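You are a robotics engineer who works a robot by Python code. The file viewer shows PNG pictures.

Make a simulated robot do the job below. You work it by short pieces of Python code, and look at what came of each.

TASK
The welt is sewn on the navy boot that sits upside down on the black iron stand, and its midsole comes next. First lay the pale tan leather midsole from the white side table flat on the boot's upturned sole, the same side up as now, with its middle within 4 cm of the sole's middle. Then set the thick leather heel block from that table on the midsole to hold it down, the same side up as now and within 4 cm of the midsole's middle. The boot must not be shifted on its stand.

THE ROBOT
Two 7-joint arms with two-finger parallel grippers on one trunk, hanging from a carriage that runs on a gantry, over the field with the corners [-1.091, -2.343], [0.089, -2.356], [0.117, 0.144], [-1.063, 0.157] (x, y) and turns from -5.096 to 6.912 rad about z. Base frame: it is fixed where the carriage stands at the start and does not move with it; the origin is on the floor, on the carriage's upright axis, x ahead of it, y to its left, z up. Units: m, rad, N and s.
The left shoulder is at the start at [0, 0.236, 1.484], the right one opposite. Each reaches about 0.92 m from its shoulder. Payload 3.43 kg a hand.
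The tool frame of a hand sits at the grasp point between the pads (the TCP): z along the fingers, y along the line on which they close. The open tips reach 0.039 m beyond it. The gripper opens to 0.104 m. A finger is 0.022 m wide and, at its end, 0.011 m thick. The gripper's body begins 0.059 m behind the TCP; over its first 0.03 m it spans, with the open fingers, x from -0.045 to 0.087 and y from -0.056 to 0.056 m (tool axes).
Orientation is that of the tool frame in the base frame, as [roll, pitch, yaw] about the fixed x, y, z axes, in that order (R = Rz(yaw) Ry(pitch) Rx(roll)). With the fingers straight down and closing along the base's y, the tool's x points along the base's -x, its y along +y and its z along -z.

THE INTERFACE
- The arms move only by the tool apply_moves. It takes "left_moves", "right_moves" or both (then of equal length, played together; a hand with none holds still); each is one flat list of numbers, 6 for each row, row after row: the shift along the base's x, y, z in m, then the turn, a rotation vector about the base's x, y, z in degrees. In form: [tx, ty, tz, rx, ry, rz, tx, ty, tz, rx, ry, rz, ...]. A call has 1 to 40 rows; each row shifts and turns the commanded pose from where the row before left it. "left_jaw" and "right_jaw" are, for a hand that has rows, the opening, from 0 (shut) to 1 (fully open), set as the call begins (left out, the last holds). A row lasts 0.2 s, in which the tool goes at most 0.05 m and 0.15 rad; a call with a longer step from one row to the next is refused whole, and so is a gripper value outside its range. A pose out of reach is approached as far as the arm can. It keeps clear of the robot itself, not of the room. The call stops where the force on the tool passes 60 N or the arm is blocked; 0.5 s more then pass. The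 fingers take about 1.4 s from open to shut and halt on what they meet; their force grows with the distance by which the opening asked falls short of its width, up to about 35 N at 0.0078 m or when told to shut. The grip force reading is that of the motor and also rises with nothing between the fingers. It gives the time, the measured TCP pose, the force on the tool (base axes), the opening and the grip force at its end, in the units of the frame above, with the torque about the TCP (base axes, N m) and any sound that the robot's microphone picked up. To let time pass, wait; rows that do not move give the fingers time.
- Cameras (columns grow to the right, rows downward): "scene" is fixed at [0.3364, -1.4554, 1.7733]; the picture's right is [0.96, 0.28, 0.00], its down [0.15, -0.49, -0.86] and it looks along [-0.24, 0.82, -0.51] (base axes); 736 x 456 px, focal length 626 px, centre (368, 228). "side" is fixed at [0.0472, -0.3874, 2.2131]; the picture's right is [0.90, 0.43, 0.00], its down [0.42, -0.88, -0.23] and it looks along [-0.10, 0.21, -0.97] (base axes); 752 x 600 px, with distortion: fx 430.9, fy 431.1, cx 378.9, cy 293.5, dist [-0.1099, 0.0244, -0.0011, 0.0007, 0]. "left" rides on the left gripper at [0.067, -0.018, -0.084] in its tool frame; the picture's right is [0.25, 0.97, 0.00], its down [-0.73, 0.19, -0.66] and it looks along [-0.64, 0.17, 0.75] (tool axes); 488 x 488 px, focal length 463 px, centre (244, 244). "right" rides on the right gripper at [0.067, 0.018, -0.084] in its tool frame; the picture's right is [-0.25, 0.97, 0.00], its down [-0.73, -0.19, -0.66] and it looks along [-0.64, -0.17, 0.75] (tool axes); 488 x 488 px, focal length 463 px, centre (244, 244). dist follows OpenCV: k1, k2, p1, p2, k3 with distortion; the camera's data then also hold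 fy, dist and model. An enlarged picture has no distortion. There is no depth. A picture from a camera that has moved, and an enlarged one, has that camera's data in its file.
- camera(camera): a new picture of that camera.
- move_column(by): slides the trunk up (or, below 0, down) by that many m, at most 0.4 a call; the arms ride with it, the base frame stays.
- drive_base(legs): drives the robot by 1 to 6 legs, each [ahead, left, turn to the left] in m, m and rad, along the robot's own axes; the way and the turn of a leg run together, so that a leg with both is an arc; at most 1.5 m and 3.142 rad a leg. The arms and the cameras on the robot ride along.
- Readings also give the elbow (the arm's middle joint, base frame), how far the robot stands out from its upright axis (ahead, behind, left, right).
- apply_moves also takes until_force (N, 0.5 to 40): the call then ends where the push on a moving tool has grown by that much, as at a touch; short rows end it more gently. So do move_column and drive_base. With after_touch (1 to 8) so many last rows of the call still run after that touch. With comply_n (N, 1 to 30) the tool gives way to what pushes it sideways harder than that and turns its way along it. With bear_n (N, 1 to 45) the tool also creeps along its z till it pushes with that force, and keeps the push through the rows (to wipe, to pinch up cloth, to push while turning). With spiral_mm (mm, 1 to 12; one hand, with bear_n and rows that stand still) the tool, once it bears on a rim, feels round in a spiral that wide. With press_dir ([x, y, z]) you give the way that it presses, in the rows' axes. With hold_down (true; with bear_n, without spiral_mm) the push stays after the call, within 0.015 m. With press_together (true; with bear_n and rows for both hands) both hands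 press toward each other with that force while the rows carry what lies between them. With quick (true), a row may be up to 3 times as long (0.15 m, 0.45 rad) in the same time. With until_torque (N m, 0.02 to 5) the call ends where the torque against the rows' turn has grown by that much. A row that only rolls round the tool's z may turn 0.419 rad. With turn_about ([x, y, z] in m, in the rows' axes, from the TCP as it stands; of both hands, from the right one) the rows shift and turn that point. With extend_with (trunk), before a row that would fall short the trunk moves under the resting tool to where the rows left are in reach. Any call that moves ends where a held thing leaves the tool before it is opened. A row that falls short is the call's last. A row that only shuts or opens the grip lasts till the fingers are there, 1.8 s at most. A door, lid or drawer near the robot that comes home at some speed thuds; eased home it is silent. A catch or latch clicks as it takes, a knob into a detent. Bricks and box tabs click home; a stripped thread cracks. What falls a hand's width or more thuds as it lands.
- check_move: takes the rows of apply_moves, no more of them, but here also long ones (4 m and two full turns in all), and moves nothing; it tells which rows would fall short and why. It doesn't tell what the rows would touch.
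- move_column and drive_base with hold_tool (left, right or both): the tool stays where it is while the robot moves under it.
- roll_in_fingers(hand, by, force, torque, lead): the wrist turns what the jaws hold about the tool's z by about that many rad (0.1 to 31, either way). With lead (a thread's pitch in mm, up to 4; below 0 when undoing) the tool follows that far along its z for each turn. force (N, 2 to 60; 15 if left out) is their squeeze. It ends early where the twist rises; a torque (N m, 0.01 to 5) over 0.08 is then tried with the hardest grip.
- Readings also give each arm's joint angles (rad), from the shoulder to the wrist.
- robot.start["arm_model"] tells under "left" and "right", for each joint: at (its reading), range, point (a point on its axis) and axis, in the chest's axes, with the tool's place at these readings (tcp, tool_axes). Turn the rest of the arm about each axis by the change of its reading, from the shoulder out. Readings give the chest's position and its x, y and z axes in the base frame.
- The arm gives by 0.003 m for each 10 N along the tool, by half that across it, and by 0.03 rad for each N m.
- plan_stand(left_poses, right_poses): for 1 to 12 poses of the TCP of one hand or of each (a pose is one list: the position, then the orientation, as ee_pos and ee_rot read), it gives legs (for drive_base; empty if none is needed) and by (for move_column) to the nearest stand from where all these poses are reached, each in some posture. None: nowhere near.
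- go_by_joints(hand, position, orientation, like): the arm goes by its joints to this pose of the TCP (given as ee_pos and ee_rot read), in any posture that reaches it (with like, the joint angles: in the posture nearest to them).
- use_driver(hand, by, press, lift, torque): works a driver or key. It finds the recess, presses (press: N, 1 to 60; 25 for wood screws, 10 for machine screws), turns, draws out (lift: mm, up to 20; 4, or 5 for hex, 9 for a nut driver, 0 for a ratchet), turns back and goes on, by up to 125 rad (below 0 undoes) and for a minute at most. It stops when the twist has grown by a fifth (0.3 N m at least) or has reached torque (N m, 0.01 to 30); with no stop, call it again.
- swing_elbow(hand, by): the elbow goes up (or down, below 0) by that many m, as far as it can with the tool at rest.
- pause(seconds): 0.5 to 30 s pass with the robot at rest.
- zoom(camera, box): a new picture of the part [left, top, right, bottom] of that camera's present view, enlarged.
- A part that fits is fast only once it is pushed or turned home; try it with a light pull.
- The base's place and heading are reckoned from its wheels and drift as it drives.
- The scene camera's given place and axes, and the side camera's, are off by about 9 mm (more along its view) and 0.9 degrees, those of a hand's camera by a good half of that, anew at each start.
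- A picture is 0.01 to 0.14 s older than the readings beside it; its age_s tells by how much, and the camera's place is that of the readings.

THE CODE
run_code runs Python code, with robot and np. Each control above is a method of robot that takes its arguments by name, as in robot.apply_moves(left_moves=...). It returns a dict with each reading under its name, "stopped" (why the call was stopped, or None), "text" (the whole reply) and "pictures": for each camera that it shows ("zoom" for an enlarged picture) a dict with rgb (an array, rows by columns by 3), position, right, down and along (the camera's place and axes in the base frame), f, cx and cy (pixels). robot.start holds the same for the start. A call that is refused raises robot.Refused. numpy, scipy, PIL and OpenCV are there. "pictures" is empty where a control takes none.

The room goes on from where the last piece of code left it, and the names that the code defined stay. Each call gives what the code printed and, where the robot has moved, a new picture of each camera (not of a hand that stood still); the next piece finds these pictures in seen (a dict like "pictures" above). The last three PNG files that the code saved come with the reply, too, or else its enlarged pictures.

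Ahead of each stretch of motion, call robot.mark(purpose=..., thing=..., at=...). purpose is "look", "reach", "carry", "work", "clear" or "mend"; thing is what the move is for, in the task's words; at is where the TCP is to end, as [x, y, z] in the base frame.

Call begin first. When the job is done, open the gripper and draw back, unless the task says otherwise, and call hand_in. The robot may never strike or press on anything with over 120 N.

Request:
begin()

```text
The code runs in /workdir/runs/start0.
t: 0.0
left_ee_pos: [0.5542, 0.118, 1.2524]
left_ee_rot: [-3.141, 0.002, -3.141]
left_wrist_force: [-0.4, -0.1, 0.6]
left_moment: [-0.01, 0.02, 0.01]
left_grip_width: 0.1041
left_finger_force: 0.0
left_joint angles: [-0.211, 0.319, 0.974, 0.768, 1.847, 2.861, 2.059]
left_elbow: [0.2094, 0.1884, 1.3213]
right_ee_pos: [0.414, -0.236, 1.2226]
right_ee_rot: [3.141, -0.001, -3.141]
right_wrist_force: [0.0, 0.5, -0.4]
right_moment: [0.02, 0.02, -0.01]
right_grip_width: 0.1042
right_finger_force: 0.0
right_joint angles: [0.0, -0.602, 1.587, 1.077, 1.847, 2.861, 1.847]
right_elbow: [0.0658, -0.2368, 1.2938]
trunk travel left (down, up): [-0.498, 0.142]
robot x, y, heading: [-0.0007, 0.0023, 0.001]
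stands out: [0.616, 0.164, 0.32, 0.307]
chest position: [-0.0005, 0.0004, 1.4846]
chest axes: [[1.0, 0.0, 0.0], [0.0, 1.0, 0.0], [0.0, 0.0, 1.0]]
at 0 s; pictures: scene, right, left, side
```

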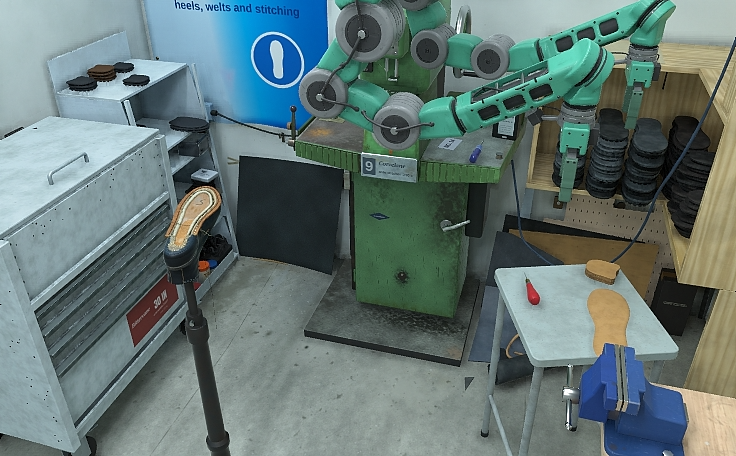

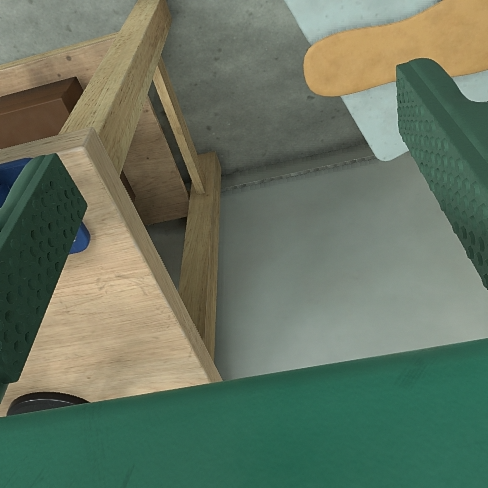

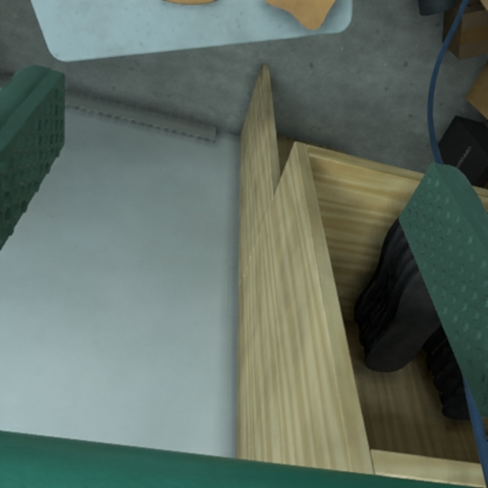

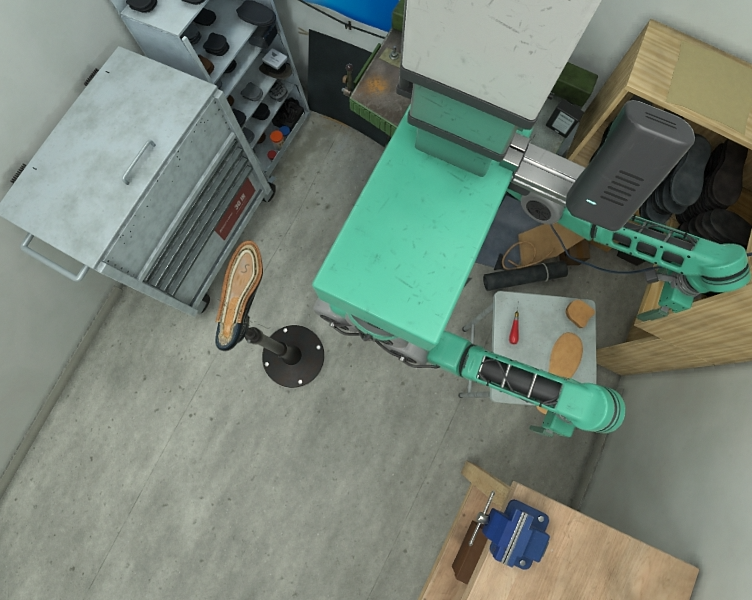

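```python
from PIL import Image
print(robot.start.keys())
for k,v in robot.start['pictures'].items():
    print(k,{a:b for a,b in v.items() if a!='rgb'})
print(robot.start['arm_model'])
def Z(cam,box,name):
    r=robot.zoom(camera=cam,box=box)
    p=r['pictures']['zoom']
    Image.fromarray(p['rgb']).save(name+'.png')
    print(name,p['rgb'].shape,{a:b for a,b in p.items() if a!='rgb'})
    return p
zs_t=Z('scene',[480,230,700,400],'zs_t')
zd_t=Z('side',[470,275,640,445],'zd_t')
zs_b=Z('scene',[130,170,260,300],'zs_b')
```

```text
dict_keys(['stopped', 'text', 't', 'left_ee_pos', 'left_ee_rot', 'left_wrist_force', 'left_moment', 'left_grip_width', 'left_finger_force', 'left_joint angles', 'left_elbow', 'right_ee_pos', 'right_ee_rot', 'right_wrist_force', 'right_moment', 'right_grip_width', 'right_finger_force', 'right_joint angles', 'right_elbow', 'trunk travel left (down, up)', 'robot x, y, heading', 'stands out', 'chest position', 'chest axes', 'pictures', 'arm_model'])
scene {'position': array([ 0.3364, -1.4554,  1.7733]), 'right': array([0.9589, 0.2839, 0.    ]), 'down': array([ 0.1459, -0.4929, -0.8578]), 'along': array([-0.2435,  0.8225, -0.514 ]), 'f': 626.4, 'cx': 368.0, 'cy': 228.0, 'age_s': 0.039}
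right {'position': array([ 0.3471, -0.2185,  1.3053]), 'right': array([0.2531, 0.9674, 0.002 ]), 'down': array([ 0.7283, -0.1919,  0.6579]), 'along': array([ 0.6369, -0.165 , -0.7531]), 'f': 463.4, 'cx': 244.0, 'cy': 244.0, 'age_s': 0.034}
left {'position': array([0.487 , 0.0982, 1.3354]), 'right': array([-0.2534,  0.9674,  0.    ]), 'down': array([0.7288, 0.191 , 0.6576]), 'along': array([ 0.6361,  0.1667, -0.7534]), 'f': 463.4, 'cx': 244.0, 'cy': 244.0, 'age_s': 0.043}
side {'position': array([ 0.0472, -0.3874,  2.2131]), 'right': array([0.9037, 0.4283, 0.    ]), 'down': array([ 0.4168, -0.8795, -0.2295]), 'along': array([-0.0983,  0.2073, -0.9733]), 'f': 430.9, 'cx': 378.9, 'cy': 293.5, 'fy': 431.1, 'dist': array([-0.1099,  0.0244, -0.0011,  0.0007,  0.    ]), 'model': 'radial', 'age_s': 0.048}
{'left': {'at': [-0.21206, 0.32009, 0.9732, 0.76707, 1.84708, 2.8599, 2.05914], 'range': [[-1.8675, 1.8675], [-1.15192, 2.16421], [-0.45379, 1.65806], [0.03491, 2.56563], [-2.86234, 2.86234], [-2.86234, 2.86234], [-3.00197, 3.00197]], 'point': [[0.0, 0.2359, 0.1028], [0.0, 0.2359, 0.0], [0.0498, 0.2252, -0.1535], [0.2118, 0.1903, -0.1617], [0.3331, 0.1642, -0.1381], [0.554, 0.1167, -0.0176], [0.554, 0.1167, -0.0876]], 'axis': [[0.0, 0.0, 1.0], [-0.2104, -0.9776, 0.0], [-0.2104, -0.9776, 0.0], [-0.2104, -0.9776, 0.0], [-0.8627, 0.1857, -0.4704], [-0.7649, 0.4063, 0.4999], [-0.0003, 0.0002, 1.0]], 'slides': [False, False, False, False, False, False, False], 'tcp': [0.554, 0.1166, -0.2321], 'tool_axes': [[-1.0, -0.0001, -0.0003], [-0.0001, 1.0, -0.0002], [0.0003, -0.0002, -1.0]]}, 'right': {'at': [0.0, -0.60249, 1.58581, 1.07704, 1.84691, 2.8599, 1.84708], 'range': [[-1.8675, 1.8675], [-1.15192, 2.16421], [-0.45379, 1.65806], [0.03491, 2.56563], [-2.86234, 2.86234], [-2.86234, 2.86234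], [-3.00197, 3.00197]], 'point': [[0.0, -0.2359, 0.1028], [0.0, -0.2359, 0.0], [-0.0916, -0.2359, -0.1332], [0.0638, -0.2359, -0.1916], [0.1878, -0.2359, -0.168], [0.4138, -0.2359, -0.0476], [0.4138, -0.2359, -0.1176]], 'axis': [[0.0, 0.0, -1.0], [0.0, -1.0, 0.0], [0.0, -1.0, 0.0], [0.0, -1.0, 0.0], [0.8825, 0.0, 0.4703], [0.8332, 0.2361, -0.5], [0.0003, 0.0, -1.0]], 'slides': [False, False, False, False, False, False, False], 'tcp': [0.4138, -0.2359, -0.2621], 'tool_axes': [[-1.0, 0.0, -0.0002], [0.0, 1.0, 0.0], [0.0003, 0.0, -1.0]]}}
zs_t (456, 736, 3) {'position': array([ 0.3364, -1.4554,  1.7733]), 'right': array([0.9589, 0.2839, 0.    ]), 'down': array([ 0.1459, -0.4929, -0.8578]), 'along': array([-0.2435,  0.8225, -0.514 ]), 'f': 1680.3, 'cx': -227.5, 'cy': -5.4, 'age_s': 0.039}
zd_t (599, 752, 3) {'position': array([ 0.0472, -0.3874,  2.2131]), 'right': array([0.9037, 0.4283, 0.    ]), 'down': array([ 0.4168, -0.8795, -0.2295]), 'along': array([-0.0983,  0.2073, -0.9733]), 'f': 1440.0, 'cx': -237.3, 'cy': 63.7, 'age_s': 0.048}
zs_b (456, 736, 3) {'position': array([ 0.3364, -1.4554,  1.7733]), 'right': array([0.9589, 0.2839, 0.    ]), 'down': array([ 0.1459, -0.4929, -0.8578]), 'along': array([-0.2435,  0.8225, -0.514 ]), 'f': 2197.3, 'cx': 974.8, 'cy': 203.4, 'age_s': 0.039}
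at 0 s; pictures: zs_t.png, zd_t.png, zs_b.png
```

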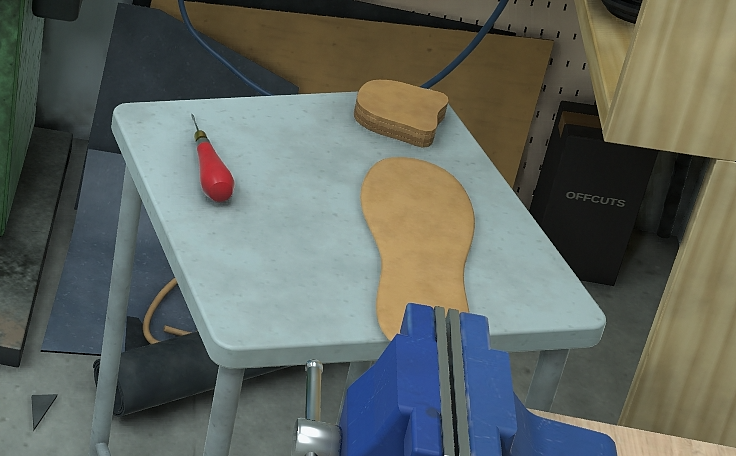

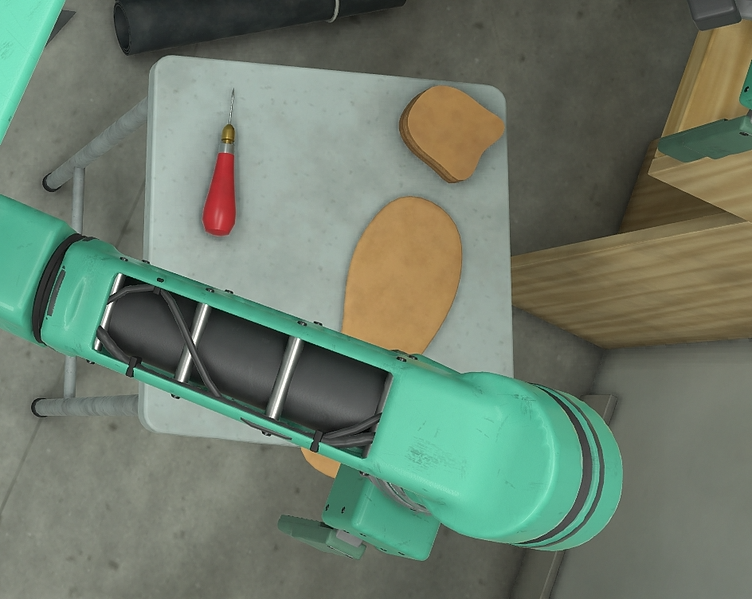

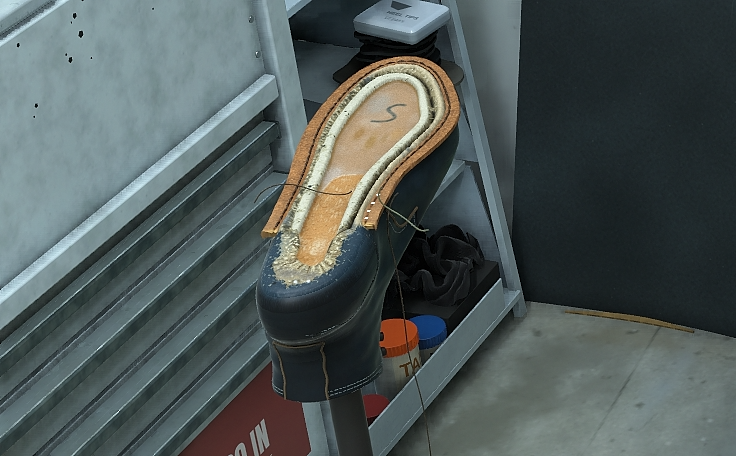

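```python
zd_b=Z('side',[180,230,310,360],'zd_b')
zr_t=Z('right',[270,0,488,180],'zr_t')
zl_t=Z('left',[20,0,380,140],'zl_t')
```

```text
zd_b (599, 752, 3) {'position': array([ 0.0472, -0.3874,  2.2131]), 'right': array([0.9037, 0.4283, 0.    ]), 'down': array([ 0.4168, -0.8795, -0.2295]), 'along': array([-0.0983,  0.2073, -0.9733]), 'f': 1933.5, 'cx': 989.8, 'cy': 291.7, 'age_s': 0.048}
zr_t (488, 488, 3) {'position': array([ 0.3471, -0.2185,  1.3053]), 'right': array([0.2531, 0.9674, 0.002 ]), 'down': array([ 0.7283, -0.1919,  0.6579]), 'along': array([ 0.6369, -0.165 , -0.7531]), 'f': 1037.4, 'cx': -58.2, 'cy': 546.2, 'age_s': 0.034}
zl_t (488, 488, 3) {'position': array([0.487 , 0.0982, 1.3354]), 'right': array([-0.2534,  0.9674,  0.    ]), 'down': array([0.7288, 0.191 , 0.6576]), 'along': array([ 0.6361,  0.1667, -0.7534]), 'f': 628.2, 'cx': 303.6, 'cy': 330.8, 'age_s': 0.043}
at 0 s; pictures: zd_b.png, zr_t.png, zl_t.png
```

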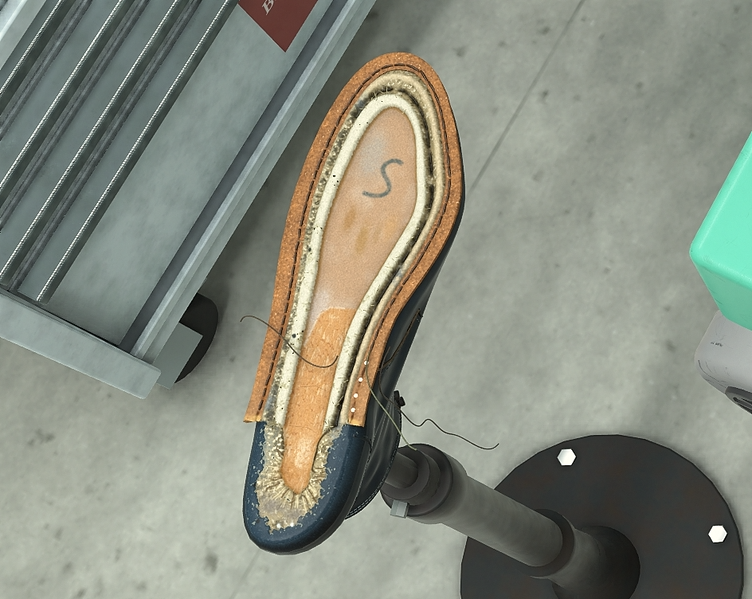

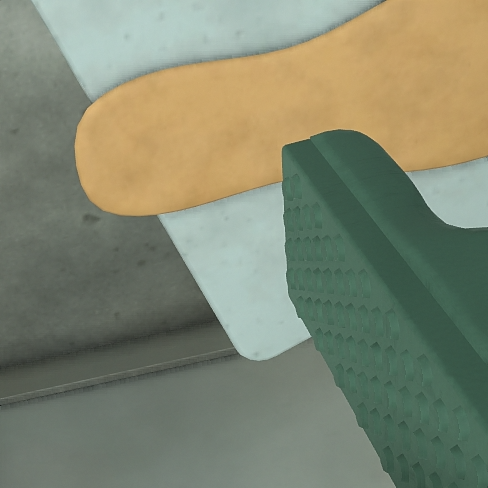

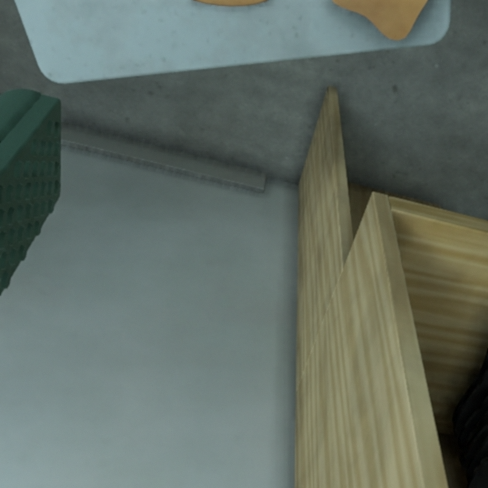

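```python
np.set_printoptions(precision=4,suppress=True)
def ray(p,u,v):
    d=np.array(p['along'])+np.array(p['right'])*(u-p['cx'])/p['f']+np.array(p['down'])*(v-p['cy'])/p['f']
    if 'dist' in p:
        import cv2
        K=np.array([[p['f'],0,p['cx']],[0,p['fy'],p['cy']],[0,0,1]])
        x,y=cv2.undistortPoints(np.array([[[u,v]]],float),K,np.array(p['dist']))[0,0]
        d=np.array(p['along'])+np.array(p['right'])*x+np.array(p['down'])*y
    return np.array(p['position']),d/np.linalg.norm(d)
def tri(*obs):
    A=np.zeros((3,3));b=np.zeros(3);R=[]
    for p,u,v in obs:
        o,d=ray(p,u,v);M=np.eye(3)-np.outer(d,d);A+=M;b+=M@o;R.append((o,M))
    X=np.linalg.solve(A,b)
    return X,np.array([np.linalg.norm(M@(X-o)) for o,M in R])
def onz(p,u,v,z):
    o,d=ray(p,u,v);return o+d*(z-o[2])/d[2]
def proj(p,X):
    d=np.array(X)-np.array(p['position']);z=d@p['along']
    return np.array([p['cx']+p['f']*(d@p['right'])/z,p['cy']+p['f']*(d@p['down'])/z]).T
print('awl tip',tri((zs_t,192,114),(zd_t,233,89)))
print('awl ferrule',tri((zs_t,200,135),(zd_t,228,133)))
print('tab far left',tri((zs_t,116,105),(zd_t,161,58)))
print('tab near left',tri((zs_t,222,348),(zd_t,150,428)))
print('tab near right',tri((zs_t,603,323),(zr_t,252,359),(zl_t,50,78)))
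print('toe',tri((zs_t,400,157),(zd_t,410,197)))
print('block corner',tri((zs_t,447,96),(zd_t,503,124),(zl_t,398,39)))
print('block corner2',tri((zs_t,430,135),(zd_t,461,180)))
print('heel',tri((zr_t,88,106),(zd_t,301,447)))
print('boot welt L',tri((zs_b,263,234),(zd_b,245,419)))
print('boot welt R',tri((zs_b,375,226),(zd_b,363,424)))
print('boot S top',tri((zs_b,405,106),(zd_b,402,163)))
print('boot S bot',tri((zs_b,371,121),(zd_b,364,193)))
print('boot toe',tri((zs_b,410,56),(zd_b,402,52)))
print('boot shank top',tri((zs_b,345,176),(zd_b,335,308)))
print('boot shank bottom',tri((zs_b,309,266),(zd_b,296,493)))
print('boot white dot',tri((zs_b,368,212),(zd_b,357,396)))
```

```text
awl tip (array([0.3532, 0.1174, 0.7218]), array([0.0055, 0.0055]))
awl ferrule (array([0.364 , 0.0685, 0.7296]), array([0.0053, 0.0053]))
tab far left (array([0.272 , 0.1174, 0.7176]), array([0.006, 0.006]))
tab near left (array([ 0.4067, -0.2429,  0.7154]), array([0.0038, 0.0038]))
tab near right (array([ 0.7529, -0.0965,  0.7012]), array([0.01  , 0.0117, 0.0134]))
toe (array([0.5631, 0.0877, 0.7283]), array([0.0014, 0.0014]))
block corner (array([0.6249, 0.2147, 0.731 ]), array([0.0117, 0.0124, 0.0143]))
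block corner2 (array([0.5958, 0.1219, 0.7407]), array([0.0056, 0.0056]))
heel (array([ 0.5806, -0.1846,  0.6405]), array([0.0006, 0.0006]))
boot welt L (array([-0.463 , -0.4066,  1.011 ]), array([0.0006, 0.0006]))
boot welt R (array([-0.3951, -0.378 ,  1.0119]), array([0.0018, 0.0018]))
boot S top (array([-0.4601, -0.2181,  1.0089]), array([0.0036, 0.0036]))
boot S bot (array([-0.472 , -0.2464,  1.0095]), array([0.0033, 0.0033]))
boot toe (array([-0.4943, -0.1515,  1.0126]), array([0.0018, 0.0018]))
boot shank top (array([-0.4505, -0.3206,  1.0088]), array([0.0027, 0.0027]))
boot shank bottom (array([-0.4112, -0.4337,  1.0117]), array([0.0016, 0.0016]))
boot white dot (array([-0.4076, -0.3642,  1.0125]), array([0.0022, 0.0022]))
at 0 s; pictures: none, as the robot has not moved
```

```python
zs_g=Z('scene',[520,60,700,215],'zs_g')
zd_v=Z('side',[440,440,600,600],'zd_v')
zs_v=Z('scene',[540,320,736,456],'zs_v')
```

```text
zs_g (456, 736, 3) {'position': array([ 0.3364, -1.4554,  1.7733]), 'right': array([0.9589, 0.2839, 0.    ]), 'down': array([ 0.1459, -0.4929, -0.8578]), 'along': array([-0.2435,  0.8225, -0.514 ]), 'f': 1842.9, 'cx': -343.9, 'cy': 494.2, 'age_s': 0.039}
zd_v (599, 752, 3) {'position': array([ 0.0472, -0.3874,  2.2131]), 'right': array([0.9037, 0.4283, 0.    ]), 'down': array([ 0.4168, -0.8795, -0.2295]), 'along': array([-0.0983,  0.2073, -0.9733]), 'f': 1395.6, 'cx': -113.6, 'cy': -482.2, 'age_s': 0.048}
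zs_v (456, 736, 3) {'position': array([ 0.3364, -1.4554,  1.7733]), 'right': array([0.9589, 0.2839, 0.    ]), 'down': array([ 0.1459, -0.4929, -0.8578]), 'along': array([-0.2435,  0.8225, -0.514 ]), 'f': 2100.4, 'cx': -497.9, 'cy': -308.5, 'age_s': 0.039}
at 0 s; pictures: zs_g.png, zd_v.png, zs_v.png
```

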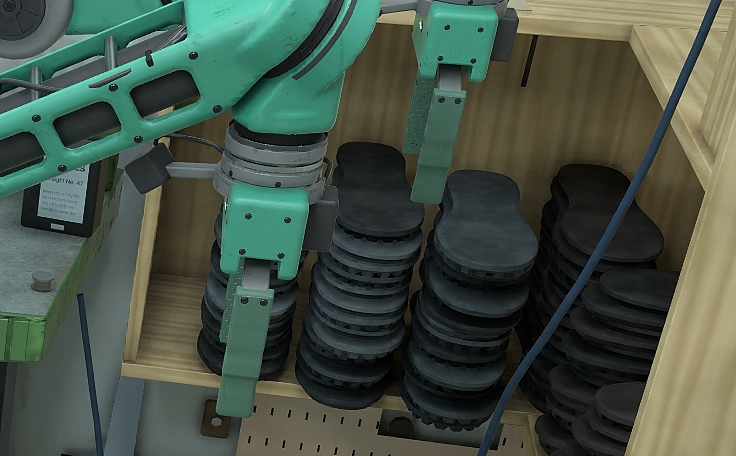

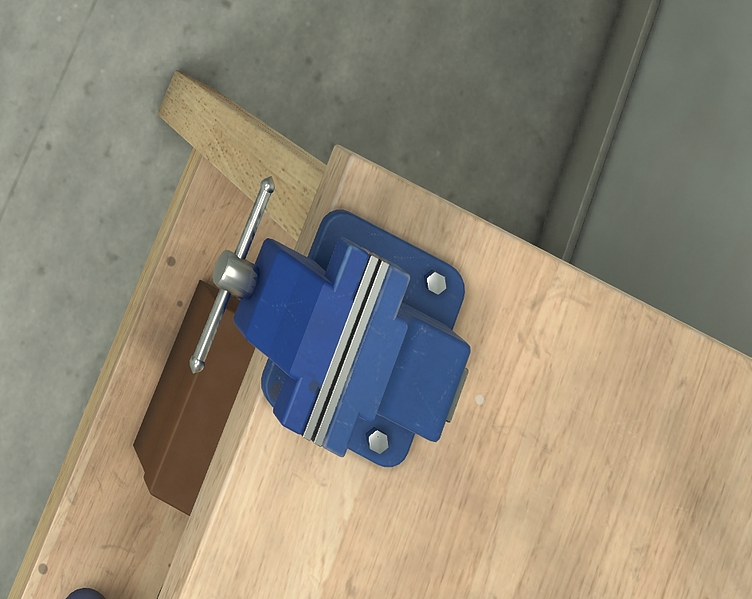

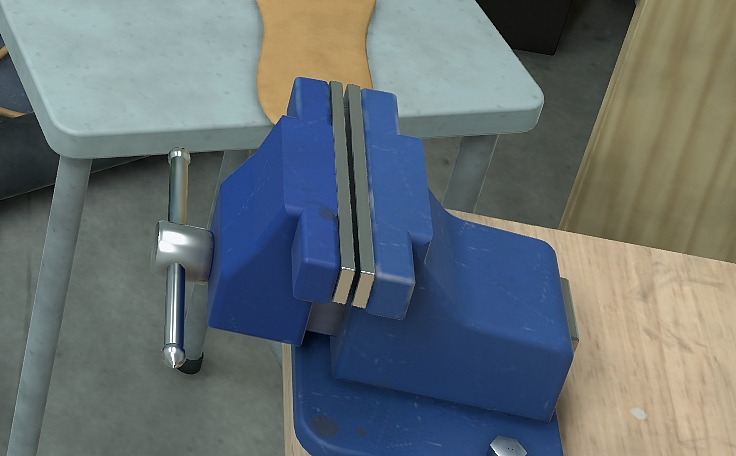

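```python
S=robot.start['pictures']
print('vise jaw far',tri((zs_v,344,84),(zd_v,380,260)))
print('vise jaw near',tri((zs_v,357,271),(zd_v,314,441)))
print('bench spot',tri((zs_v,639,413),(zd_v,480,400)))
print('bolt',tri((zs_v,507,447),(zd_v,378,441)))
print('handle near',tri((zs_v,173,362),(zd_v,195,372)))
print('handle far',tri((zs_v,179,150),(zd_v,269,178)))
print('bench corner',tri((S['right'],92,129),(zd_v,338,146)))
for s in (-1,1):
    print('R tip',s,proj(zs_g,[0.414,-0.236+s*0.063,1.2226-0.039]),proj(zd_t,[0.414,-0.236+s*0.063,1.2226-0.039]))
    print('L tip',s,proj(zs_g,[0.5542,0.118+s*0.063,1.2524-0.039]),proj(zd_t,[0.5542,0.118+s*0.063,1.2524-0.039]))
zd_s=Z('side',[500,130,752,400],'zd_s')
zs_r=Z('scene',[280,0,560,175],'zs_r')
zs_s=Z('scene',[460,0,736,330],'zs_s')
```

```text
vise jaw far (array([ 0.528 , -0.5066,  1.0167]), array([0.0029, 0.0029]))
vise jaw near (array([ 0.5274, -0.6461,  1.017 ]), array([0.0025, 0.0025]))
bench spot (array([ 0.6903, -0.5829,  0.8999]), array([0.002, 0.002]))
bolt (array([ 0.6156, -0.6445,  0.9199]), array([0.0013, 0.0013]))
handle near (array([ 0.453 , -0.6572,  0.9419]), array([0.0012, 0.0012]))
handle far (array([ 0.4538, -0.4952,  0.9389]), array([0.0016, 0.0016]))
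bench corner (array([ 0.5459, -0.4523,  0.812 ]), array([0.0018, 0.0018]))
R tip -1 [256.8686 415.3983] [303.0415 519.284 ]
L tip -1 [451.6861 204.2174] [681.6509 136.9968]
R tip 1 [259.6039 336.0191] [365.984  349.5729]
L tip 1 [441.2302 150.8221] [733.2436 -18.1339]
zd_s (599, 752, 3) {'position': array([ 0.0472, -0.3874,  2.2131]), 'right': array([0.9037, 0.4283, 0.    ]), 'down': array([ 0.4168, -0.8795, -0.2295]), 'along': array([-0.0983,  0.2073, -0.9733]), 'f': 875.1, 'cx': -144.8, 'cy': 362.4, 'age_s': 0.048}
zs_r (456, 736, 3) {'position': array([ 0.3364, -1.4554,  1.7733]), 'right': array([0.9589, 0.2839, 0.    ]), 'down': array([ 0.1459, -0.4929, -0.8578]), 'along': array([-0.2435,  0.8225, -0.514 ]), 'f': 1632.3, 'cx': 232.5, 'cy': 594.1, 'age_s': 0.039}
zs_s (456, 736, 3) {'position': array([ 0.3364, -1.4554,  1.7733]), 'right': array([0.9589, 0.2839, 0.    ]), 'down': array([ 0.1459, -0.4929, -0.8578]), 'along': array([-0.2435,  0.8225, -0.514 ]), 'f': 865.6, 'cx': 227.5, 'cy': 315.1, 'age_s': 0.039}
at 0 s; pictures: zd_s.png, zs_r.png, zs_s.png
```

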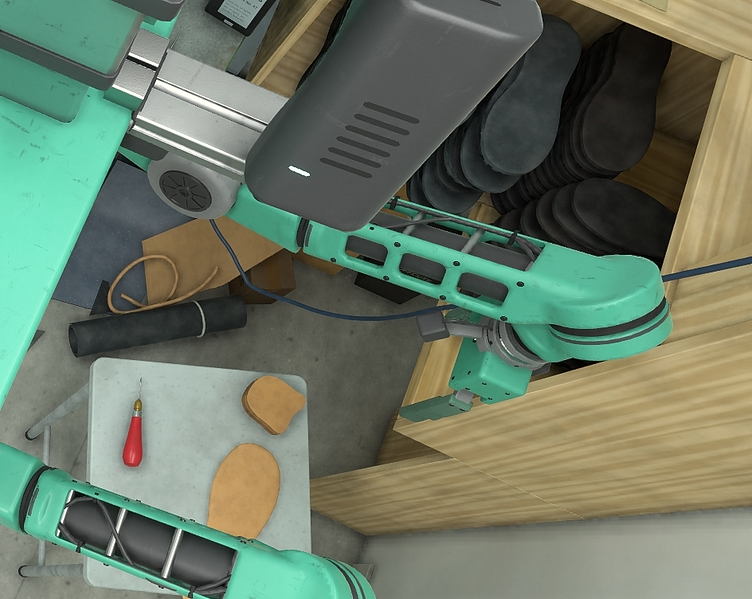

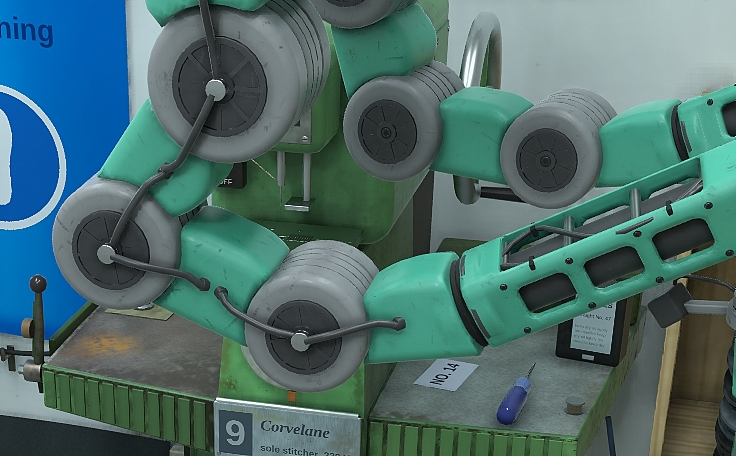

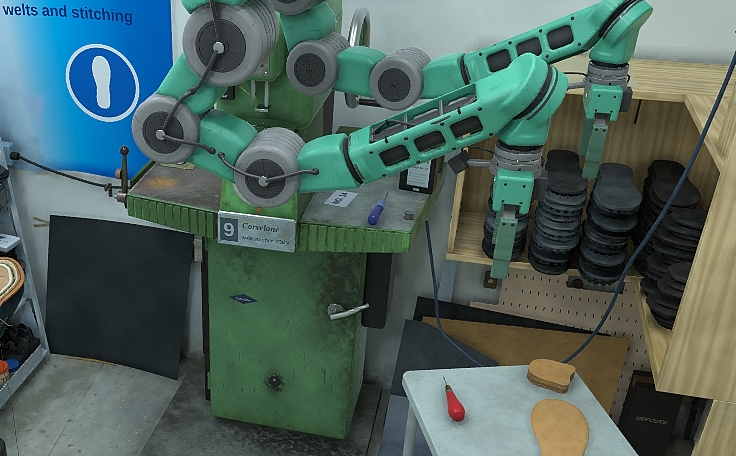

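```python
zd_rf=Z('side',[515,405,590,450],'zd_rf')
zd_lf=Z('side',[625,270,710,335],'zd_lf')
zs_k=Z('scene',[565,245,645,300],'zs_k')
```

```text
zd_rf (599, 752, 3) {'position': array([ 0.0472, -0.3874,  2.2131]), 'right': array([0.9037, 0.4283, 0.    ]), 'down': array([ 0.4168, -0.8795, -0.2295]), 'along': array([-0.0983,  0.2073, -0.9733]), 'f': 3990.2, 'cx': -1284.1, 'cy': -982.8, 'age_s': 0.048}
zd_lf (599, 752, 3) {'position': array([ 0.0472, -0.3874,  2.2131]), 'right': array([0.9037, 0.4283, 0.    ]), 'down': array([ 0.4168, -0.8795, -0.2295]), 'along': array([-0.0983,  0.2073, -0.9733]), 'f': 3298.6, 'cx': -1951.0, 'cy': 223.2, 'age_s': 0.048}
zs_k (456, 736, 3) {'position': array([ 0.3364, -1.4554,  1.7733]), 'right': array([0.9589, 0.2839, 0.    ]), 'down': array([ 0.1459, -0.4929, -0.8578]), 'along': array([-0.2435,  0.8225, -0.514 ]), 'f': 5193.6, 'cx': -1596.9, 'cy': -140.9, 'age_s': 0.039}
at 0 s; pictures: zd_rf.png, zd_lf.png, zs_k.png
```

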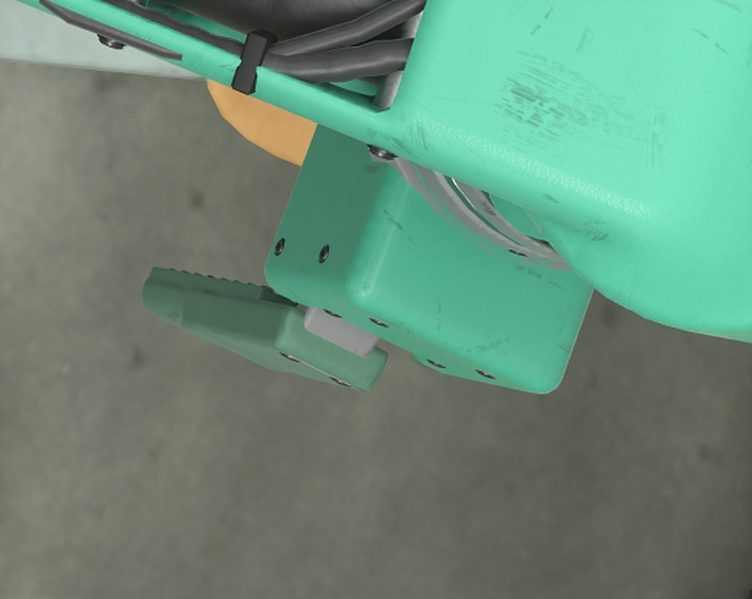

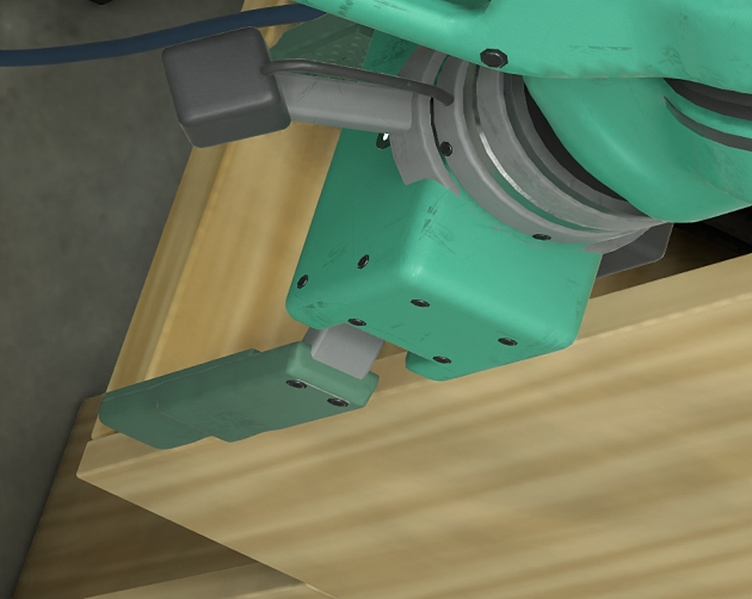

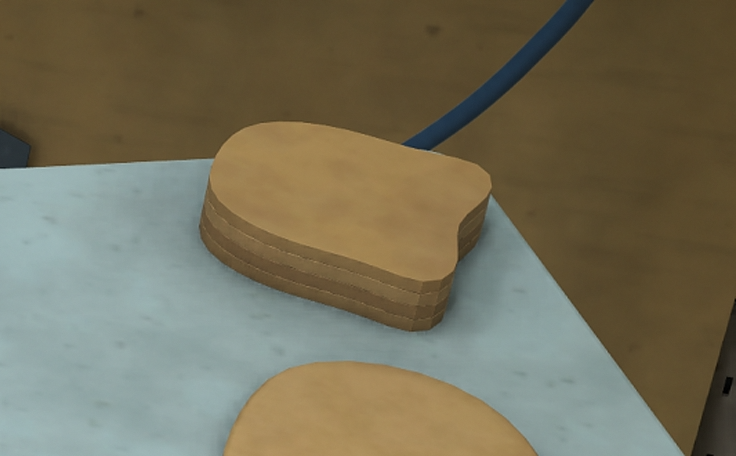

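```python
from scipy.spatial.transform import Rotation as Rot
from scipy.optimize import least_squares
def Rm(rpy): return Rot.from_euler('xyz',rpy).as_matrix()
def corr(p,c):
    q=dict(p);R=Rot.from_rotvec(c[3:6]).as_matrix()
    q['position']=np.array(p['position'])+c[:3]
    for k in('right','down','along'): q[k]=R@np.array(p[k])
    return q
st=robot.start
TL=(np.array(st['left_ee_pos']),Rm(st['left_ee_rot']));TR=(np.array(st['right_ee_pos']),Rm(st['right_ee_rot']))
free=[ # list of (cam,pic,u,v,sigma)
 [('s',zs_t,192,114,1.5),('d',zd_t,233,89,1.5)],
 [('s',zs_t,200,135,2),('d',zd_t,228,133,2)],
 [('s',zs_b,263,234,2),('d',zd_b,245,419,2)],
 [('s',zs_b,375,226,2),('d',zd_b,363,424,2)],
 [('s',zs_b,405,106,2),('d',zd_b,402,163,2)],
 [('s',zs_b,371,121,2),('d',zd_b,364,193,2)],
 [('s',zs_b,309,266,2),('d',zd_b,296,493,2)],
 [('s',zs_v,344,84,1.5),('d',zd_v,380,260,1.5)],
 [('s',zs_v,357,271,1.5),('d',zd_v,314,441,1.5)],
 [('s',zs_v,639,413,1.5),('d',zd_v,480,400,1.5)],
 [('s',zs_v,507,447,2),('d',zd_v,378,441,2)],
 [('s',zs_s,657,390,1.5),('d',zd_lf,78,476,4),('l',zl_t,373,192,1.5)],
 [('s',zs_k,490,178,8),('d',zd_t,503,124,3),('l',zl_t,398,39,3)],
 [('s',zs_t,604,321,4),('r',zr_t,252,359,4),('l',zl_t,50,79,3)],
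 [('r',S['right'],92,129,2),('d',zd_v,338,146,3)],
]
# tool points: (initial tool coords, sigma, obs list with hand)
tool=[
 ([0.008,-0.066,-0.05],[0.005,0.005,0.01],[('s',zs_g,TR,243,301),('s',zs_g,TL,441,100),('d',zd_rf,TR,290,357),('d',zd_lf,TL,296,384)]),
 ([-0.008,-0.066,-0.05],[0.005,0.005,0.01],[('s',zs_g,TR,265,302),('s',zs_g,TL,458,101),('d',zd_rf,TR,339,381),('d',zd_lf,TL,338,402)]),
 ([0.014,-0.056,-0.09],[0.005,0.002,0.02],[('s',zs_g,TR,248,217),('s',zs_g,TL,447,27),('d',zd_rf,TR,380,322),('d',zd_lf,TL,420,303)]),
 ([-0.014,-0.056,-0.09],[0.005,0.002,0.02],[('s',zs_g,TR,287,220),('s',zs_g,TL,480,30),('d',zd_rf,TR,486,373),('d',zd_lf,TL,507,342)]),
 ([0.014,-0.056,-0.07],[0.005,0.002,0.02],[('s',zs_g,TR,242,252),('s',zs_g,TL,441,58),('d',zd_rf,TR,333,314),('d',zd_lf,TL,358,322)]),
 ([-0.014,-0.056,-0.07],[0.005,0.002,0.02],[('s',zs_g,TR,281,256),('s',zs_g,TL,474,61),('d',zd_rf,TR,436,363),('d',zd_lf,TL,442,360)]),
 ([0.0,-0.061,0.038],[0.0005,0.002,0.001],[('s',zs_g,TR,235,416),('s',zs_g,TL,427,202),('d',zd_lf,TL,128,433)]),
]
cams='sdlr'
def res(x):
    C={k:x[6*i:6*i+6] for i,k in enumerate(cams)};r=[]
    for k in cams:
        s=1 if k in 'sd' else 0.55
        r+=list(C[k][:3]/(0.007*s))+list(C[k][3:]/(0.0105*s))
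    i=24
    for obs in free:
        X=x[i:i+3];i+=3
        for k,p,u,v,s in obs: r+=list((proj(corr(p,C[k]),X)-[u,v])/s)
    T=[]
    for t0,sg,obs in tool:
        X=x[i:i+3];i+=3;T.append(X)
        r+=list((X-t0)/sg)
        for k,p,H,u,v in obs: r+=list((proj(corr(p,C[k]),H[0]+H[1]@X)-[u,v])/(p['f']*0.001))
    for a in (0,2,4): r+=list((T[a]*[-1,1,1]-T[a+1])/0.0003)
    # level: bench corner = bench spot; vise jaw level
    P=x[24:24+3*len(free)].reshape(-1,3)
    r+=[(P[14,2]-P[9,2])/0.003,(P[7,2]-P[8,2])/0.0005]
    return np.array(r)
x0=np.concatenate([np.zeros(24)]+[tri(*[(p,u,v) for k,p,u,v,s in o])[0] for o in free]+[np.array(t[0]) for t in tool])
sol=least_squares(res,x0,x_scale=0.01)
C={k:sol.x[6*i:6*i+6] for i,k in enumerate(cams)}
print(sol.cost,len(sol.fun)-len(x0));print(C);print(sol.x[24:].reshape(-1,3))
cov=np.linalg.inv(sol.jac.T@sol.jac);print(np.sqrt(np.diag(cov))[24:24+45].reshape(-1,3))
print(np.round(sol.fun,1))
```

```text
18.86714095915093 86
{'s': array([ 0.006 ,  0.0001,  0.009 , -0.0038,  0.0038, -0.0096]), 'd': array([ 0.0001,  0.    , -0.0009,  0.0101, -0.0036,  0.0092]), 'l': array([-0.0028, -0.0013,  0.002 , -0.0021,  0.0032, -0.0024]), 'r': array([-0.0003, -0.    ,  0.007 ,  0.0027, -0.0043,  0.0047])}
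[[ 0.3652  0.1464  0.7002]
 [ 0.3762  0.0962  0.7085]
 [-0.4536 -0.3985  1.0168]
 [-0.3866 -0.3692  1.0164]
 [-0.451  -0.2102  1.0146]
 [-0.4626 -0.2386  1.0154]
 [-0.4025 -0.425   1.0164]
 [ 0.5417 -0.4909  1.0036]
 [ 0.5408 -0.632   1.0036]
 [ 0.7093 -0.566   0.8789]
 [ 0.6322 -0.6291  0.9013]
 [ 0.8146  0.2671  0.668 ]
 [ 0.6344  0.2274  0.7184]
 [ 0.7617 -0.0975  0.6977]
 [ 0.5277 -0.4268  0.8761]
 [ 0.0062 -0.0657 -0.0472]
 [-0.0062 -0.0657 -0.0472]
 [ 0.012  -0.0557 -0.1011]
 [-0.012  -0.0557 -0.1011]
 [ 0.012  -0.0558 -0.0767]
 [-0.012  -0.0558 -0.0767]
 [ 0.     -0.0619  0.0388]]
[[0.0024 0.0036 0.0041]
 [0.0026 0.0039 0.0046]
 [0.0029 0.0019 0.0039]
 [0.0026 0.0018 0.0038]
 [0.0028 0.002  0.0042]
 [0.0028 0.002  0.0042]
 [0.0027 0.0018 0.0038]
 [0.0013 0.002  0.0019]
 [0.0013 0.0021 0.0019]
 [0.0019 0.0025 0.0026]
 [0.0018 0.0026 0.0027]
 [0.0037 0.0044 0.0058]
 [0.003  0.0044 0.0052]
 [0.0034 0.0035 0.0048]
 [0.0027 0.0028 0.0037]]
[ 0.9  0.   1.3 -0.4  0.4 -0.9  0.   0.  -0.1  1.  -0.3  0.9 -0.7 -0.3
  0.5 -0.4  0.5 -0.4 -0.1 -0.   1.8  0.5 -0.7  0.8 -0.1  0.   0.1  0.
 -0.   0.   0.   0.  -0.4 -0.1  0.4  0.   0.1  0.  -0.1 -0.   0.   0.
 -0.  -0.   0.2  0.  -0.1 -0.   0.5  0.1 -0.5 -0.1  0.   0.  -0.  -0.
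  0.5 -0.2 -0.8 -0.2 -0.   0.3  0.1 -0.3 -0.2  0.   0.3  0.1 -0.2 -0.1
  0.1  0.4  0.3 -0.  -0.4 -0.1  0.   0.9  0.6  0.3  0.2  1.3  1.9  0.1
 -1.2 -0.5 -1.4  0.6  1.  -1.5 -0.4  0.1  0.3  0.5 -0.3  0.2 -0.1 -0.1
 -0.  -0.3 -0.2  0.4  0.1  0.3 -0.6  0.3  0.2  0.   0.6  0.3 -0.1  0.
 -0.4  0.2 -0.6  0.2 -0.3  0.2  0.2 -0.1  0.2 -0.2 -0.2  0.4  0.2 -0.6
  0.2  0.1  0.3 -0.1 -0.1  0.3 -0.2 -0.4 -0.4  0.1 -0.3  0.1 -0.2 -0.2
  0.2  0.1  0.  -0.4 -0.   0.4  0.1 -0.3 -0.1 -0.2 -0.3 -0.1  0.2  0.3
 -0.2 -0.2  0.1 -0.4  0.8 -1.1 -0.5 -0.3  0.   1.2  0.3 -0.  -0.1  0.1
 -0.  -0.   0.   0.1 -0.  -0.1 -0.9  0. ]
at 0 s; pictures: none, as the robot has not moved
```

```python
import cv2
def ortho(p,x0,x1,y0,y1,z,s=0.001,grid=0.05):
    xs=np.arange(x0,x1,s);ys=np.arange(y1,y0,-s)
    X,Y=np.meshgrid(xs,ys);P=np.stack([X,Y,np.full_like(X,z)],-1).reshape(-1,3)
    uv=proj(p,P).reshape(X.shape+(2,)).astype(np.float32)
    im=cv2.remap(np.ascontiguousarray(p['rgb']),uv[...,0],uv[...,1],cv2.INTER_LINEAR)
    if grid:
        ov=im.copy()
        for gx in np.arange(np.ceil(x0/grid)*grid,x1,grid):
            c=int(round((gx-x0)/s));cv2.line(ov,(c,0),(c,im.shape[0]),(255,255,0),1)
        for gy in np.arange(np.ceil(y0/grid)*grid,y1,grid):
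            c=int(round((y1-gy)/s));cv2.line(ov,(0,c),(im.shape[1],c),(255,255,0),1)
        im=cv2.addWeighted(im,0.65,ov,0.35,0)
        for gx in np.arange(np.ceil(x0/grid)*grid,x1,grid):
            cv2.putText(im,'%.2f'%gx,(int((gx-x0)/s)+1,10),0,0.35,(255,0,0),1)
        for gy in np.arange(np.ceil(y0/grid)*grid,y1,grid):
            cv2.putText(im,'%.2f'%gy,(0,int((y1-gy)/s)-1),0,0.35,(255,0,0),1)
    return im
a=[ortho(corr(p,C[k]),0.45,0.80,-0.25,0.30,0.701) for k,p in (('s',zs_t),('d',zd_t),('r',zr_t),('l',zl_t))]
Image.fromarray(np.hstack(a)).save('o1.png')
a=[ortho(corr(p,C[k]),-0.56,-0.32,-0.52,-0.10,1.016,0.0005) for k,p in (('s',zs_b),('d',zd_b))]
Image.fromarray(np.hstack(a)).save('o2.png')
a=[ortho(corr(p,C[k]),0.52,0.68,0.11,0.27,0.722,0.0004,0.02) for k,p in (('s',zs_k),('d',zd_t),('l',zl_t))]
Image.fromarray(np.hstack(a)).save('o3.png')
```

```text
at 0 s; pictures: o1.png, o2.png, o3.png
```

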